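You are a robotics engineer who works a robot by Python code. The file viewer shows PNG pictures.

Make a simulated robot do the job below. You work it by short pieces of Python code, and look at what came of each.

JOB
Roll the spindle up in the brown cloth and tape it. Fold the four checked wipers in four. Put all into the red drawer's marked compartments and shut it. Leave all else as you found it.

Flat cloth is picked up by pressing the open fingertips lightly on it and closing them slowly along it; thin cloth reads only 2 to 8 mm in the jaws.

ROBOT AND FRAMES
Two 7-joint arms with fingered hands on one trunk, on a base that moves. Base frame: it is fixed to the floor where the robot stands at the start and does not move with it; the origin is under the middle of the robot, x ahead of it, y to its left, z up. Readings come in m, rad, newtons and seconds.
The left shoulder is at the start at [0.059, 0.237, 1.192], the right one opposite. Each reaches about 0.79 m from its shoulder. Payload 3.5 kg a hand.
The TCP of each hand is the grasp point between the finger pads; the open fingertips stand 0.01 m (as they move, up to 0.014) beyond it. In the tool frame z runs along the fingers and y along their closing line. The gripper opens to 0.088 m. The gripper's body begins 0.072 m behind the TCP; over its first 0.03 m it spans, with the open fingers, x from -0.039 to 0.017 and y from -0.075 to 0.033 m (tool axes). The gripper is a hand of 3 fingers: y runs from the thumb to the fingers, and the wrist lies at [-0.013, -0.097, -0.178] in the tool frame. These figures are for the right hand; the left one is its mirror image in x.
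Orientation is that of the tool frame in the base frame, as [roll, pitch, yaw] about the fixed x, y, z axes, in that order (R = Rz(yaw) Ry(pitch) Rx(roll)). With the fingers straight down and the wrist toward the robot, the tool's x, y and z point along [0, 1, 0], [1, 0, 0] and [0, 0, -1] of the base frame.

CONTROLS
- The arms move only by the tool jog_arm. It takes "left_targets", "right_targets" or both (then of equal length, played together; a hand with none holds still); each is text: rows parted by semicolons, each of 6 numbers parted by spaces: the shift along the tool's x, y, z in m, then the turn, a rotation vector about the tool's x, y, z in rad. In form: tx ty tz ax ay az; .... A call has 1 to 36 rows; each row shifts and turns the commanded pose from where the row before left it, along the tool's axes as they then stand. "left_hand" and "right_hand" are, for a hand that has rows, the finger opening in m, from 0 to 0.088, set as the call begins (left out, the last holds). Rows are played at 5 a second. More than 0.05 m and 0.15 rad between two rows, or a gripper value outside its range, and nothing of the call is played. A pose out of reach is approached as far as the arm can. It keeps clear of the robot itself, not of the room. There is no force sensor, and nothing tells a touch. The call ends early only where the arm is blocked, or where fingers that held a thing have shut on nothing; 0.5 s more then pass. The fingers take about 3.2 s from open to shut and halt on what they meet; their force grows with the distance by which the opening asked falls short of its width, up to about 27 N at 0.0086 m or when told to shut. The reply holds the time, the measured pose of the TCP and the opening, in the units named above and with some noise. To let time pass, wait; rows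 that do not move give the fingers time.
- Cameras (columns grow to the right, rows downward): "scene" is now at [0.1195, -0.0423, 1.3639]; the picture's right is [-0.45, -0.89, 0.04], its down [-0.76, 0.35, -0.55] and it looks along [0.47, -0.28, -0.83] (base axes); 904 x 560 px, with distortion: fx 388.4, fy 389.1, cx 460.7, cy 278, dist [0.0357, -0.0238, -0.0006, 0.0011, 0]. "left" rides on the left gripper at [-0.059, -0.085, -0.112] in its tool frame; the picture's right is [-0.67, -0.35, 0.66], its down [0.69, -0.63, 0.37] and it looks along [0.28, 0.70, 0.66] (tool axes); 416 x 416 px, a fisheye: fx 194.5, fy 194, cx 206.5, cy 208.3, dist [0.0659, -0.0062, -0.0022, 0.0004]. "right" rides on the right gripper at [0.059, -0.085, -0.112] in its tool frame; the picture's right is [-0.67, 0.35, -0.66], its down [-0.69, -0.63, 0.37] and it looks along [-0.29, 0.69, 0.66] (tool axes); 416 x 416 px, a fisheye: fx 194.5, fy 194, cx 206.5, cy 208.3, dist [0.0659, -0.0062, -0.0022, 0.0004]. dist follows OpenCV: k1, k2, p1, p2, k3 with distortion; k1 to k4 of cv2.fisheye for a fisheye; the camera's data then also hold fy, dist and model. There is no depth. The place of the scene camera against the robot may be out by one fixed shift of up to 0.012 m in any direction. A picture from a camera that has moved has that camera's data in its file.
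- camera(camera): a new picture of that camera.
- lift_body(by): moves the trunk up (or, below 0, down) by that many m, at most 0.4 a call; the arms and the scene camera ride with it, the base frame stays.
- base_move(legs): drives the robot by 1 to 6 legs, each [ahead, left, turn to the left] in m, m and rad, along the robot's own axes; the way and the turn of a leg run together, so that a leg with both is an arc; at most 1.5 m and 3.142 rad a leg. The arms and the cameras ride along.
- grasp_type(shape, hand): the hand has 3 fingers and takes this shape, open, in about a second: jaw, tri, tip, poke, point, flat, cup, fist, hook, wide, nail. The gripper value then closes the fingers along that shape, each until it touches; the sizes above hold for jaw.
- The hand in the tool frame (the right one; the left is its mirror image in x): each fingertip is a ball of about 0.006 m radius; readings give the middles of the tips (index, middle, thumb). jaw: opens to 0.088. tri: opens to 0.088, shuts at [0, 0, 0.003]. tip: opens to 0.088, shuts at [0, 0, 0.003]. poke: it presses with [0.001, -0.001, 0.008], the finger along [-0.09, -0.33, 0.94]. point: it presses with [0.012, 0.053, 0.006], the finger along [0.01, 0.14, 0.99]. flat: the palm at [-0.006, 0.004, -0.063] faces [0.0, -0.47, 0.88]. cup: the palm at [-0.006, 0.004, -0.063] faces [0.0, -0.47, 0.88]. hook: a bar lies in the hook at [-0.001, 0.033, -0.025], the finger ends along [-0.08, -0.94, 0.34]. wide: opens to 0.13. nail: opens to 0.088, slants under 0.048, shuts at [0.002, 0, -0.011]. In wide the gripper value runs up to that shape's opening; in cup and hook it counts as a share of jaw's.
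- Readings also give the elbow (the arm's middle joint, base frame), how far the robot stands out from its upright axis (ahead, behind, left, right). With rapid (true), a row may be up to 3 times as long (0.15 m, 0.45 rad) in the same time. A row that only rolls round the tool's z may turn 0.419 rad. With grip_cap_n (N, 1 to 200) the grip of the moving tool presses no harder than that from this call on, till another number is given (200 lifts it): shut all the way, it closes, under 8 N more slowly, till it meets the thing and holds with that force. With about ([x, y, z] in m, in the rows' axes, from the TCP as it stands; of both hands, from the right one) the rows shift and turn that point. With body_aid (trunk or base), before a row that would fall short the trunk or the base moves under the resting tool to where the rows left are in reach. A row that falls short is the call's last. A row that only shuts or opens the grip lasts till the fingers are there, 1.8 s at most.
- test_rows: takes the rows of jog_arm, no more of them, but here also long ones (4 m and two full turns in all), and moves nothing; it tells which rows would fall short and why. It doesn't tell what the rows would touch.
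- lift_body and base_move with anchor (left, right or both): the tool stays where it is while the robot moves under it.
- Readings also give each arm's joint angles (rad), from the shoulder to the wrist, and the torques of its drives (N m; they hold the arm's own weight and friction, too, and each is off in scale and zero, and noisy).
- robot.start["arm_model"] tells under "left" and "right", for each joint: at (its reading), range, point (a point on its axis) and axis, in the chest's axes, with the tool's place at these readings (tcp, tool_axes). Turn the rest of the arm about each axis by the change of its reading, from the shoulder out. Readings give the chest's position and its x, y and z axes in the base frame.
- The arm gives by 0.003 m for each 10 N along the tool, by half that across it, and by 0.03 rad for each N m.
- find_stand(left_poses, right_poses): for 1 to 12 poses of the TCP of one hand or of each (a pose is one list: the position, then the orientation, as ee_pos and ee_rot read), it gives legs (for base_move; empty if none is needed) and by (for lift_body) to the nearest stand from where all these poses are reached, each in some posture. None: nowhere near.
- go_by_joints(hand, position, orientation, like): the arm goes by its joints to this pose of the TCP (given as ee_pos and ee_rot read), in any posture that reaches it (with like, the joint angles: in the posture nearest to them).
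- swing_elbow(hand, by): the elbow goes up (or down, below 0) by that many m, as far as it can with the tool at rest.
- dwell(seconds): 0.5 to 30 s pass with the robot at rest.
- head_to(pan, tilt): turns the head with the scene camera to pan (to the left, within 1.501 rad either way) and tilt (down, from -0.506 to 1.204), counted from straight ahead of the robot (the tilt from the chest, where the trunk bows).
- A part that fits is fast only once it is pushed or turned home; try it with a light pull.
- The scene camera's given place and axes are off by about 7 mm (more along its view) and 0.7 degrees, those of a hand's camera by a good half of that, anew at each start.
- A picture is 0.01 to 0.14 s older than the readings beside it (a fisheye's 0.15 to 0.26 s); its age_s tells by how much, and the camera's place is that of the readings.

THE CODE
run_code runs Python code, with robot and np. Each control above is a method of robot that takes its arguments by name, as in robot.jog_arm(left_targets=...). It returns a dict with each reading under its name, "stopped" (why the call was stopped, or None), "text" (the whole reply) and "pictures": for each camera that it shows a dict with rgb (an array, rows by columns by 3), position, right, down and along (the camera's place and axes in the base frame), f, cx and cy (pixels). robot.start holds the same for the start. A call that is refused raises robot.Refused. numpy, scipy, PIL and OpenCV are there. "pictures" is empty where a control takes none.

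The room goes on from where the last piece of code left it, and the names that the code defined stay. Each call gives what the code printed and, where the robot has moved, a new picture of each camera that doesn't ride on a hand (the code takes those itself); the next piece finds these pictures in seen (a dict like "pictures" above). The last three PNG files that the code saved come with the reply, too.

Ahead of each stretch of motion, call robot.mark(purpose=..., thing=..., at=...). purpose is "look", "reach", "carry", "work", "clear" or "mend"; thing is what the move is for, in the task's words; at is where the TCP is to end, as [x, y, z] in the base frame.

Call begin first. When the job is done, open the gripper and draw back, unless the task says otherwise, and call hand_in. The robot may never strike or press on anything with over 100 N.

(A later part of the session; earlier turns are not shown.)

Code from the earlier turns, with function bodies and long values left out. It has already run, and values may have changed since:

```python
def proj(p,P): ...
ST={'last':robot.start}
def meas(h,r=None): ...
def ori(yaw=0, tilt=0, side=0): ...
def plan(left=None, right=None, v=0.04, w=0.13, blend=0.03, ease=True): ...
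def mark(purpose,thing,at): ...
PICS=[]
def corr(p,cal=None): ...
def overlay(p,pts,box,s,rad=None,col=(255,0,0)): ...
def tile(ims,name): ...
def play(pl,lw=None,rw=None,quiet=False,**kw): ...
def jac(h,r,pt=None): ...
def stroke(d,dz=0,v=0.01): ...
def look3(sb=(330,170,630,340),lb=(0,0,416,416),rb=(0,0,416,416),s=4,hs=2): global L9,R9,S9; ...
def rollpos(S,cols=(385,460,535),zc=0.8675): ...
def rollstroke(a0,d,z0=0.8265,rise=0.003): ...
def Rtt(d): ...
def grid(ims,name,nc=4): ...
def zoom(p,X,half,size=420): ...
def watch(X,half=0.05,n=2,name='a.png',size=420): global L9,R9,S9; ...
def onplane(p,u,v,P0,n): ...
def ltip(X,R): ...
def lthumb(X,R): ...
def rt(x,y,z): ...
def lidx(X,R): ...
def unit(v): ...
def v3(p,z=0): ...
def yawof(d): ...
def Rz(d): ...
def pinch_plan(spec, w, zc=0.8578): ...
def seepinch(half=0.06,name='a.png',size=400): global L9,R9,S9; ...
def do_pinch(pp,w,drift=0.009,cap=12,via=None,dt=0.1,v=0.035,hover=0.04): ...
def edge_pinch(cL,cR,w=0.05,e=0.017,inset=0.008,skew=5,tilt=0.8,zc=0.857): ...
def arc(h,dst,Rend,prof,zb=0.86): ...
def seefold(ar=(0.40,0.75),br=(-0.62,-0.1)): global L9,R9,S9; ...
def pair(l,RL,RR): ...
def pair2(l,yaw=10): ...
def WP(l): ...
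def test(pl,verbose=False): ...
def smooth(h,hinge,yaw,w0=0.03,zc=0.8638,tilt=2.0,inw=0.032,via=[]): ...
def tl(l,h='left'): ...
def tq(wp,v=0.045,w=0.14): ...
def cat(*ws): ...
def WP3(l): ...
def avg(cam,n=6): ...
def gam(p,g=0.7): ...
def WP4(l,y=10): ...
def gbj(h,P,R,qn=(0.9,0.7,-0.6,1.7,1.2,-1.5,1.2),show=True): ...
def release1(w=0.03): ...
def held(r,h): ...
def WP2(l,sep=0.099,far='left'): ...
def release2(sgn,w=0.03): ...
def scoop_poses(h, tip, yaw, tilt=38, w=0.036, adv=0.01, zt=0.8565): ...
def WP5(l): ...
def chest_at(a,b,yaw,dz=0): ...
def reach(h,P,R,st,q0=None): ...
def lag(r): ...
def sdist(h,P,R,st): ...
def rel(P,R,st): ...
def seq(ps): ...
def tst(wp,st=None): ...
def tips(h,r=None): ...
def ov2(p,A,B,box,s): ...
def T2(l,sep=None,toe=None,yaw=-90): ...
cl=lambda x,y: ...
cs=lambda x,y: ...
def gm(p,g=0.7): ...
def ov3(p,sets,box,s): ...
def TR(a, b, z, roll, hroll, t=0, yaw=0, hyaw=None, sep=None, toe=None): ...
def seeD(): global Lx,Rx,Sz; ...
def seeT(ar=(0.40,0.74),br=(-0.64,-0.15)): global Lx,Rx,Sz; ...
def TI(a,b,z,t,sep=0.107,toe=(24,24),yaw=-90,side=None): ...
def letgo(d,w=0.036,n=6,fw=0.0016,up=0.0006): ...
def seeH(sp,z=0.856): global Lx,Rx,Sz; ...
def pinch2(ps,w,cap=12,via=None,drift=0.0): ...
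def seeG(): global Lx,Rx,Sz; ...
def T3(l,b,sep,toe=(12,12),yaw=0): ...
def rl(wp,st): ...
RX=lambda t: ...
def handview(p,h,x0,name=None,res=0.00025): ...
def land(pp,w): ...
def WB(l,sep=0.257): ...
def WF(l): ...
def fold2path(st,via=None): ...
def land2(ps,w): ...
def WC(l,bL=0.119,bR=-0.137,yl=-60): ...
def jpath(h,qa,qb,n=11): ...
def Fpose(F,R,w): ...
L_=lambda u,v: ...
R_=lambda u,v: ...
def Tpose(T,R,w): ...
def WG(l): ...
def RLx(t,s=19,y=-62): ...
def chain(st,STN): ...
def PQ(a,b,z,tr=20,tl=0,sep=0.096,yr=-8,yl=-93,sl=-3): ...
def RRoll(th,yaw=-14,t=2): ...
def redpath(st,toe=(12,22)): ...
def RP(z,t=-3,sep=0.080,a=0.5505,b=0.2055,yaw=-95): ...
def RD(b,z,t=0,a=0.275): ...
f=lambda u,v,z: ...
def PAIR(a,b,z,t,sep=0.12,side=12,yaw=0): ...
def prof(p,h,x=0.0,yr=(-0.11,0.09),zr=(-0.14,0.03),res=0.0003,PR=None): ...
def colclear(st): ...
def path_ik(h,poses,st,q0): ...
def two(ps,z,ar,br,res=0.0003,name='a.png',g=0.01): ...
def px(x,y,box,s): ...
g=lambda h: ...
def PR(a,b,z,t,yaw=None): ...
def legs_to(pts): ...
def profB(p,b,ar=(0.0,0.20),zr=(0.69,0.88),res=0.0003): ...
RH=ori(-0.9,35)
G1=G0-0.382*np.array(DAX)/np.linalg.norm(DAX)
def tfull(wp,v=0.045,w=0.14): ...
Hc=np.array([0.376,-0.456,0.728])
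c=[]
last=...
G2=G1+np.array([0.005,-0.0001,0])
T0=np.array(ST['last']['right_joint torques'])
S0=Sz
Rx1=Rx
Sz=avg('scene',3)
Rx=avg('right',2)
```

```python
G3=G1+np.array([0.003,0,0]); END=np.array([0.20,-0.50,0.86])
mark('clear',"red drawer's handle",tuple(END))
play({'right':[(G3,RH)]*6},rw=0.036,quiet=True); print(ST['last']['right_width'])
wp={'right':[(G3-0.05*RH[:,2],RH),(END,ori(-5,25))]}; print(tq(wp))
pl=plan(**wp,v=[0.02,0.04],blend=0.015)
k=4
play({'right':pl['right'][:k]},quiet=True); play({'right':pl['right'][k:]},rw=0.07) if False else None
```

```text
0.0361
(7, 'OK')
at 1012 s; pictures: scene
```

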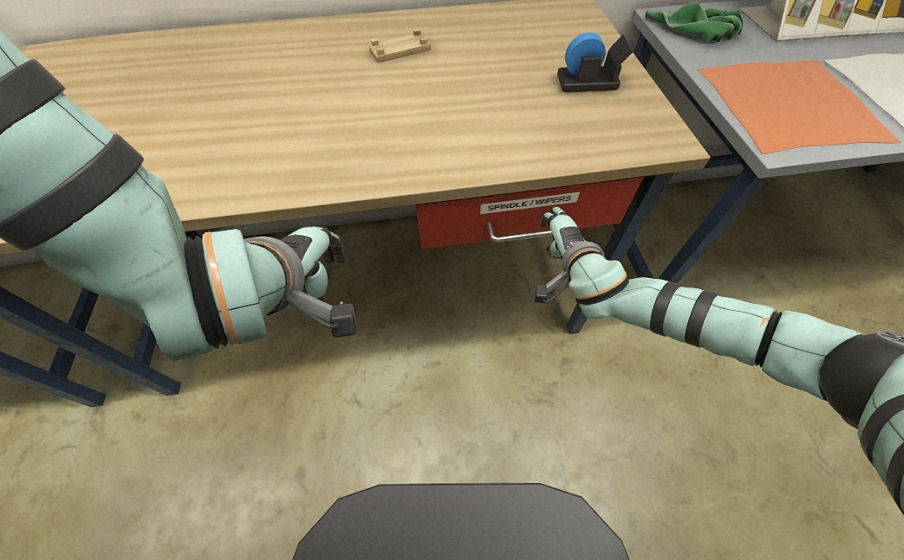

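```python
play({'right':pl['right'][k:]},rw=0.07)
Sz=avg('scene',3); Rx=avg('right',2); Lx=avg('left',2)
two([gm(corr(PICS[0]),.8),gm(Sz,.8)],0.82,(0.38,0.47),(-0.72,-0.18),0.0004,'c.png',0.01)
two([gm(S0,.8),gm(Sz,.8)],0.728,(0.36,0.47),(-0.60,-0.30),0.00025,'a.png',0.005)
tile([overlay(gm(Lx,.8),[],(0,0,416,416),2),overlay(gm(Rx,.8),[],(0,0,416,416),2)],'b.png')
```

```text
left [ 0.173 -0.119  0.969] dP [ 2.8  1.2 -0.7] dR 0.002 w 0.058 elb [0.093 0.018 1.406] q [2.407, 0.703, -2.56, 2.515, 0.775, -1.1, 2.985]
right [ 0.199 -0.499  0.861] dP [-0.7  0.8  0.7] dR 0.004 w 0.0683 elb [-0.132 -0.714  1.071] q [0.648, 1.145, -1.131, 2.162, 0.14, -1.223, 1.929]
base [-0.236 -0.202] -9.4 chest [-0.23  -0.205  1.184] t 1013.6 stopped None
at 1014 s; pictures: scene, c.png, a.png, b.png
```

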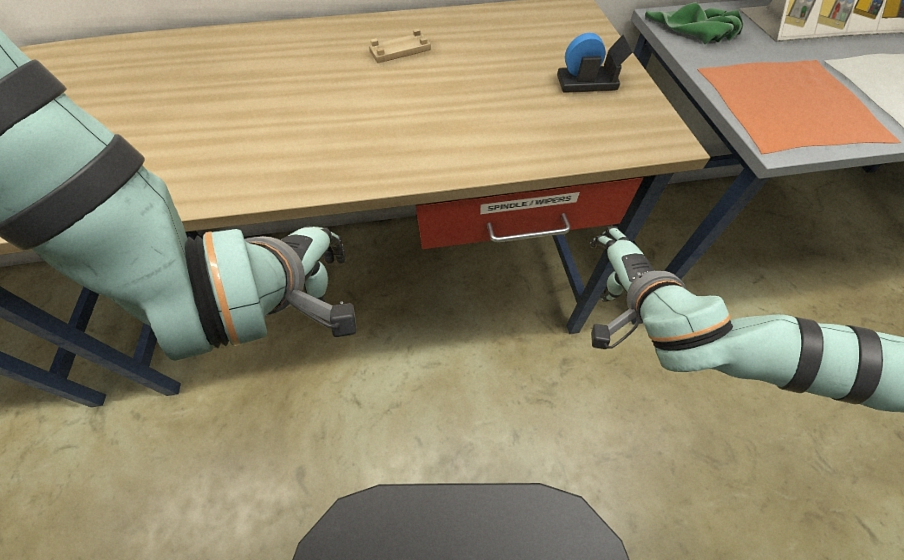

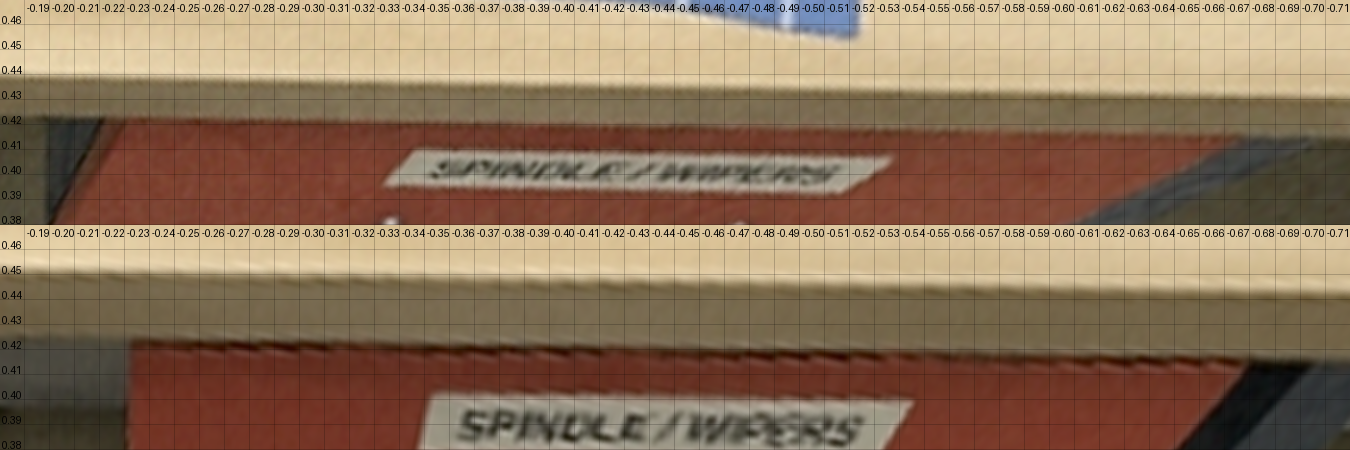

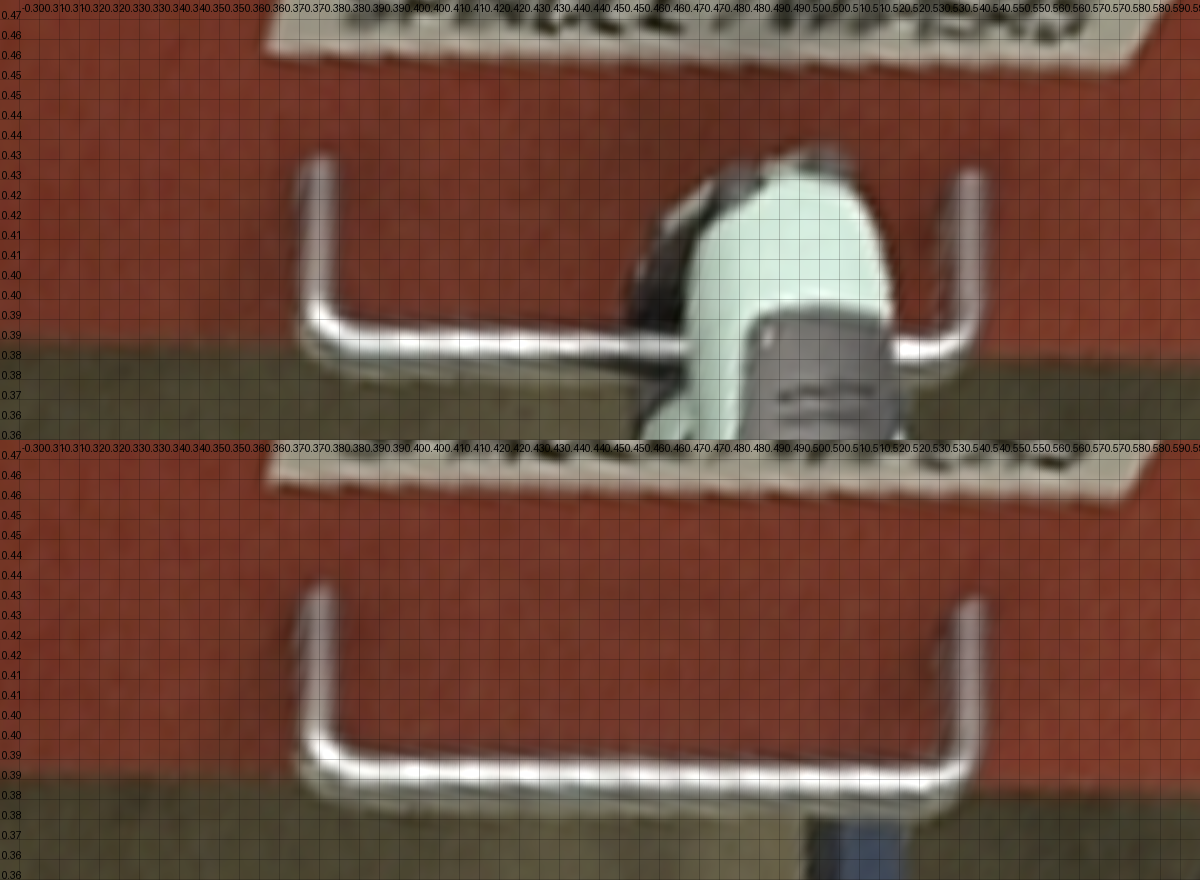

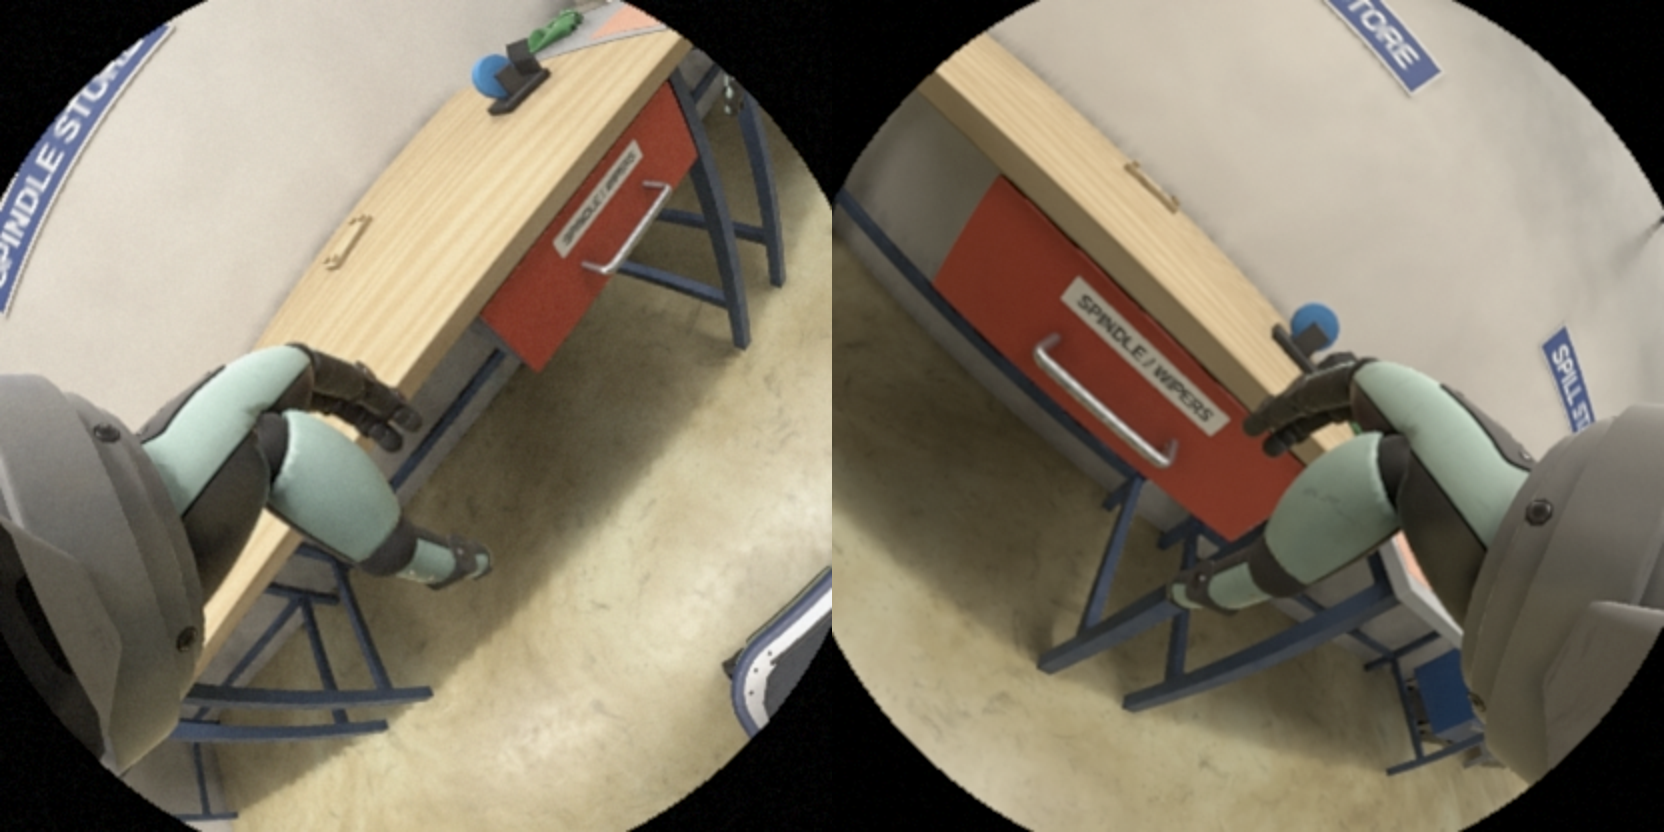

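```python
two([corr(PICS[0]),Sz],0.86,(0.60,1.0),(-0.85,-0.10),0.0007,'a.png',0.05)
```

```text
at 1014 s; pictures: a.png
```

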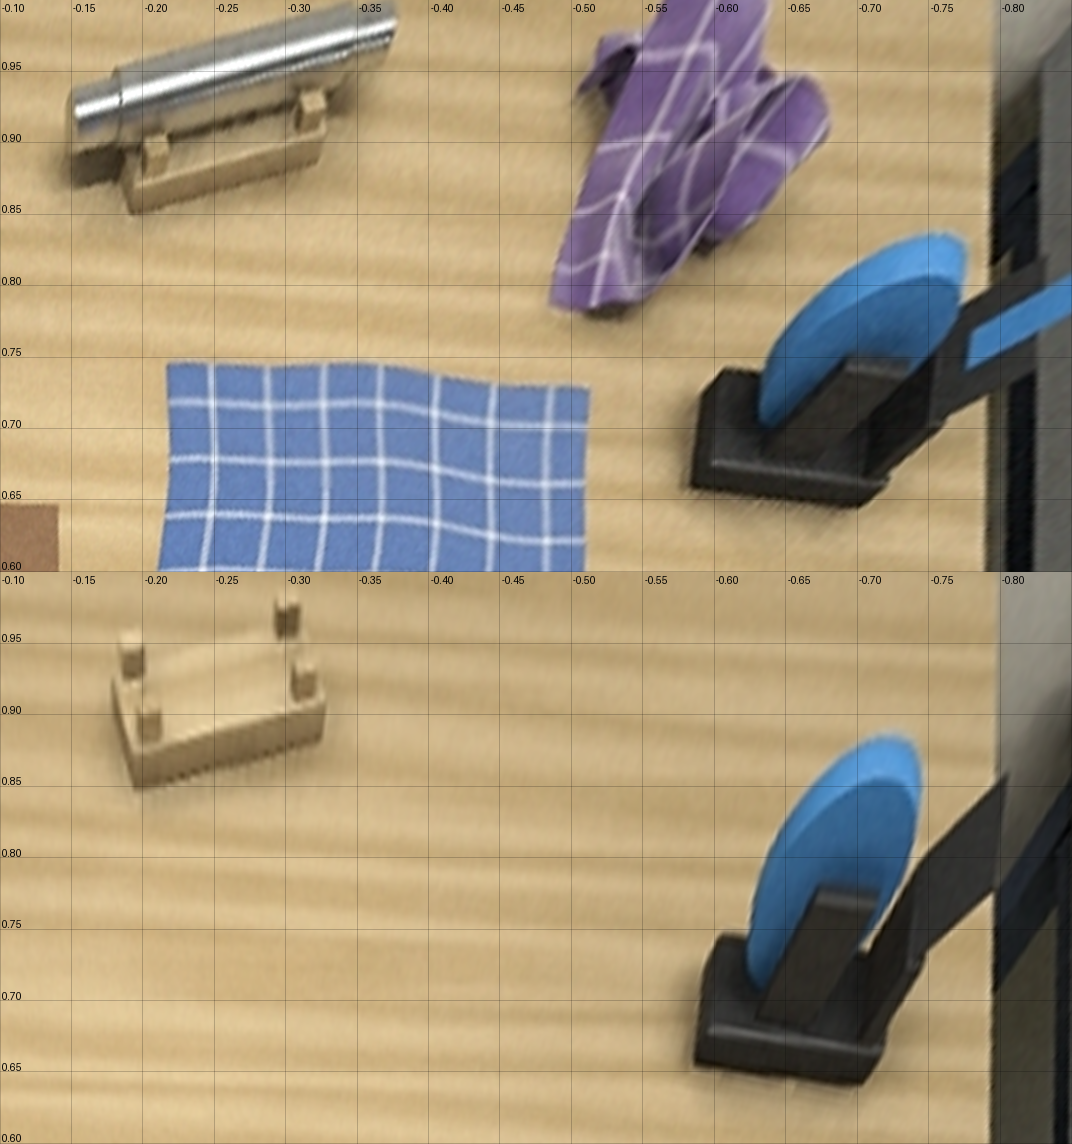

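Request:
hand_in()

```text
Handed in.
```

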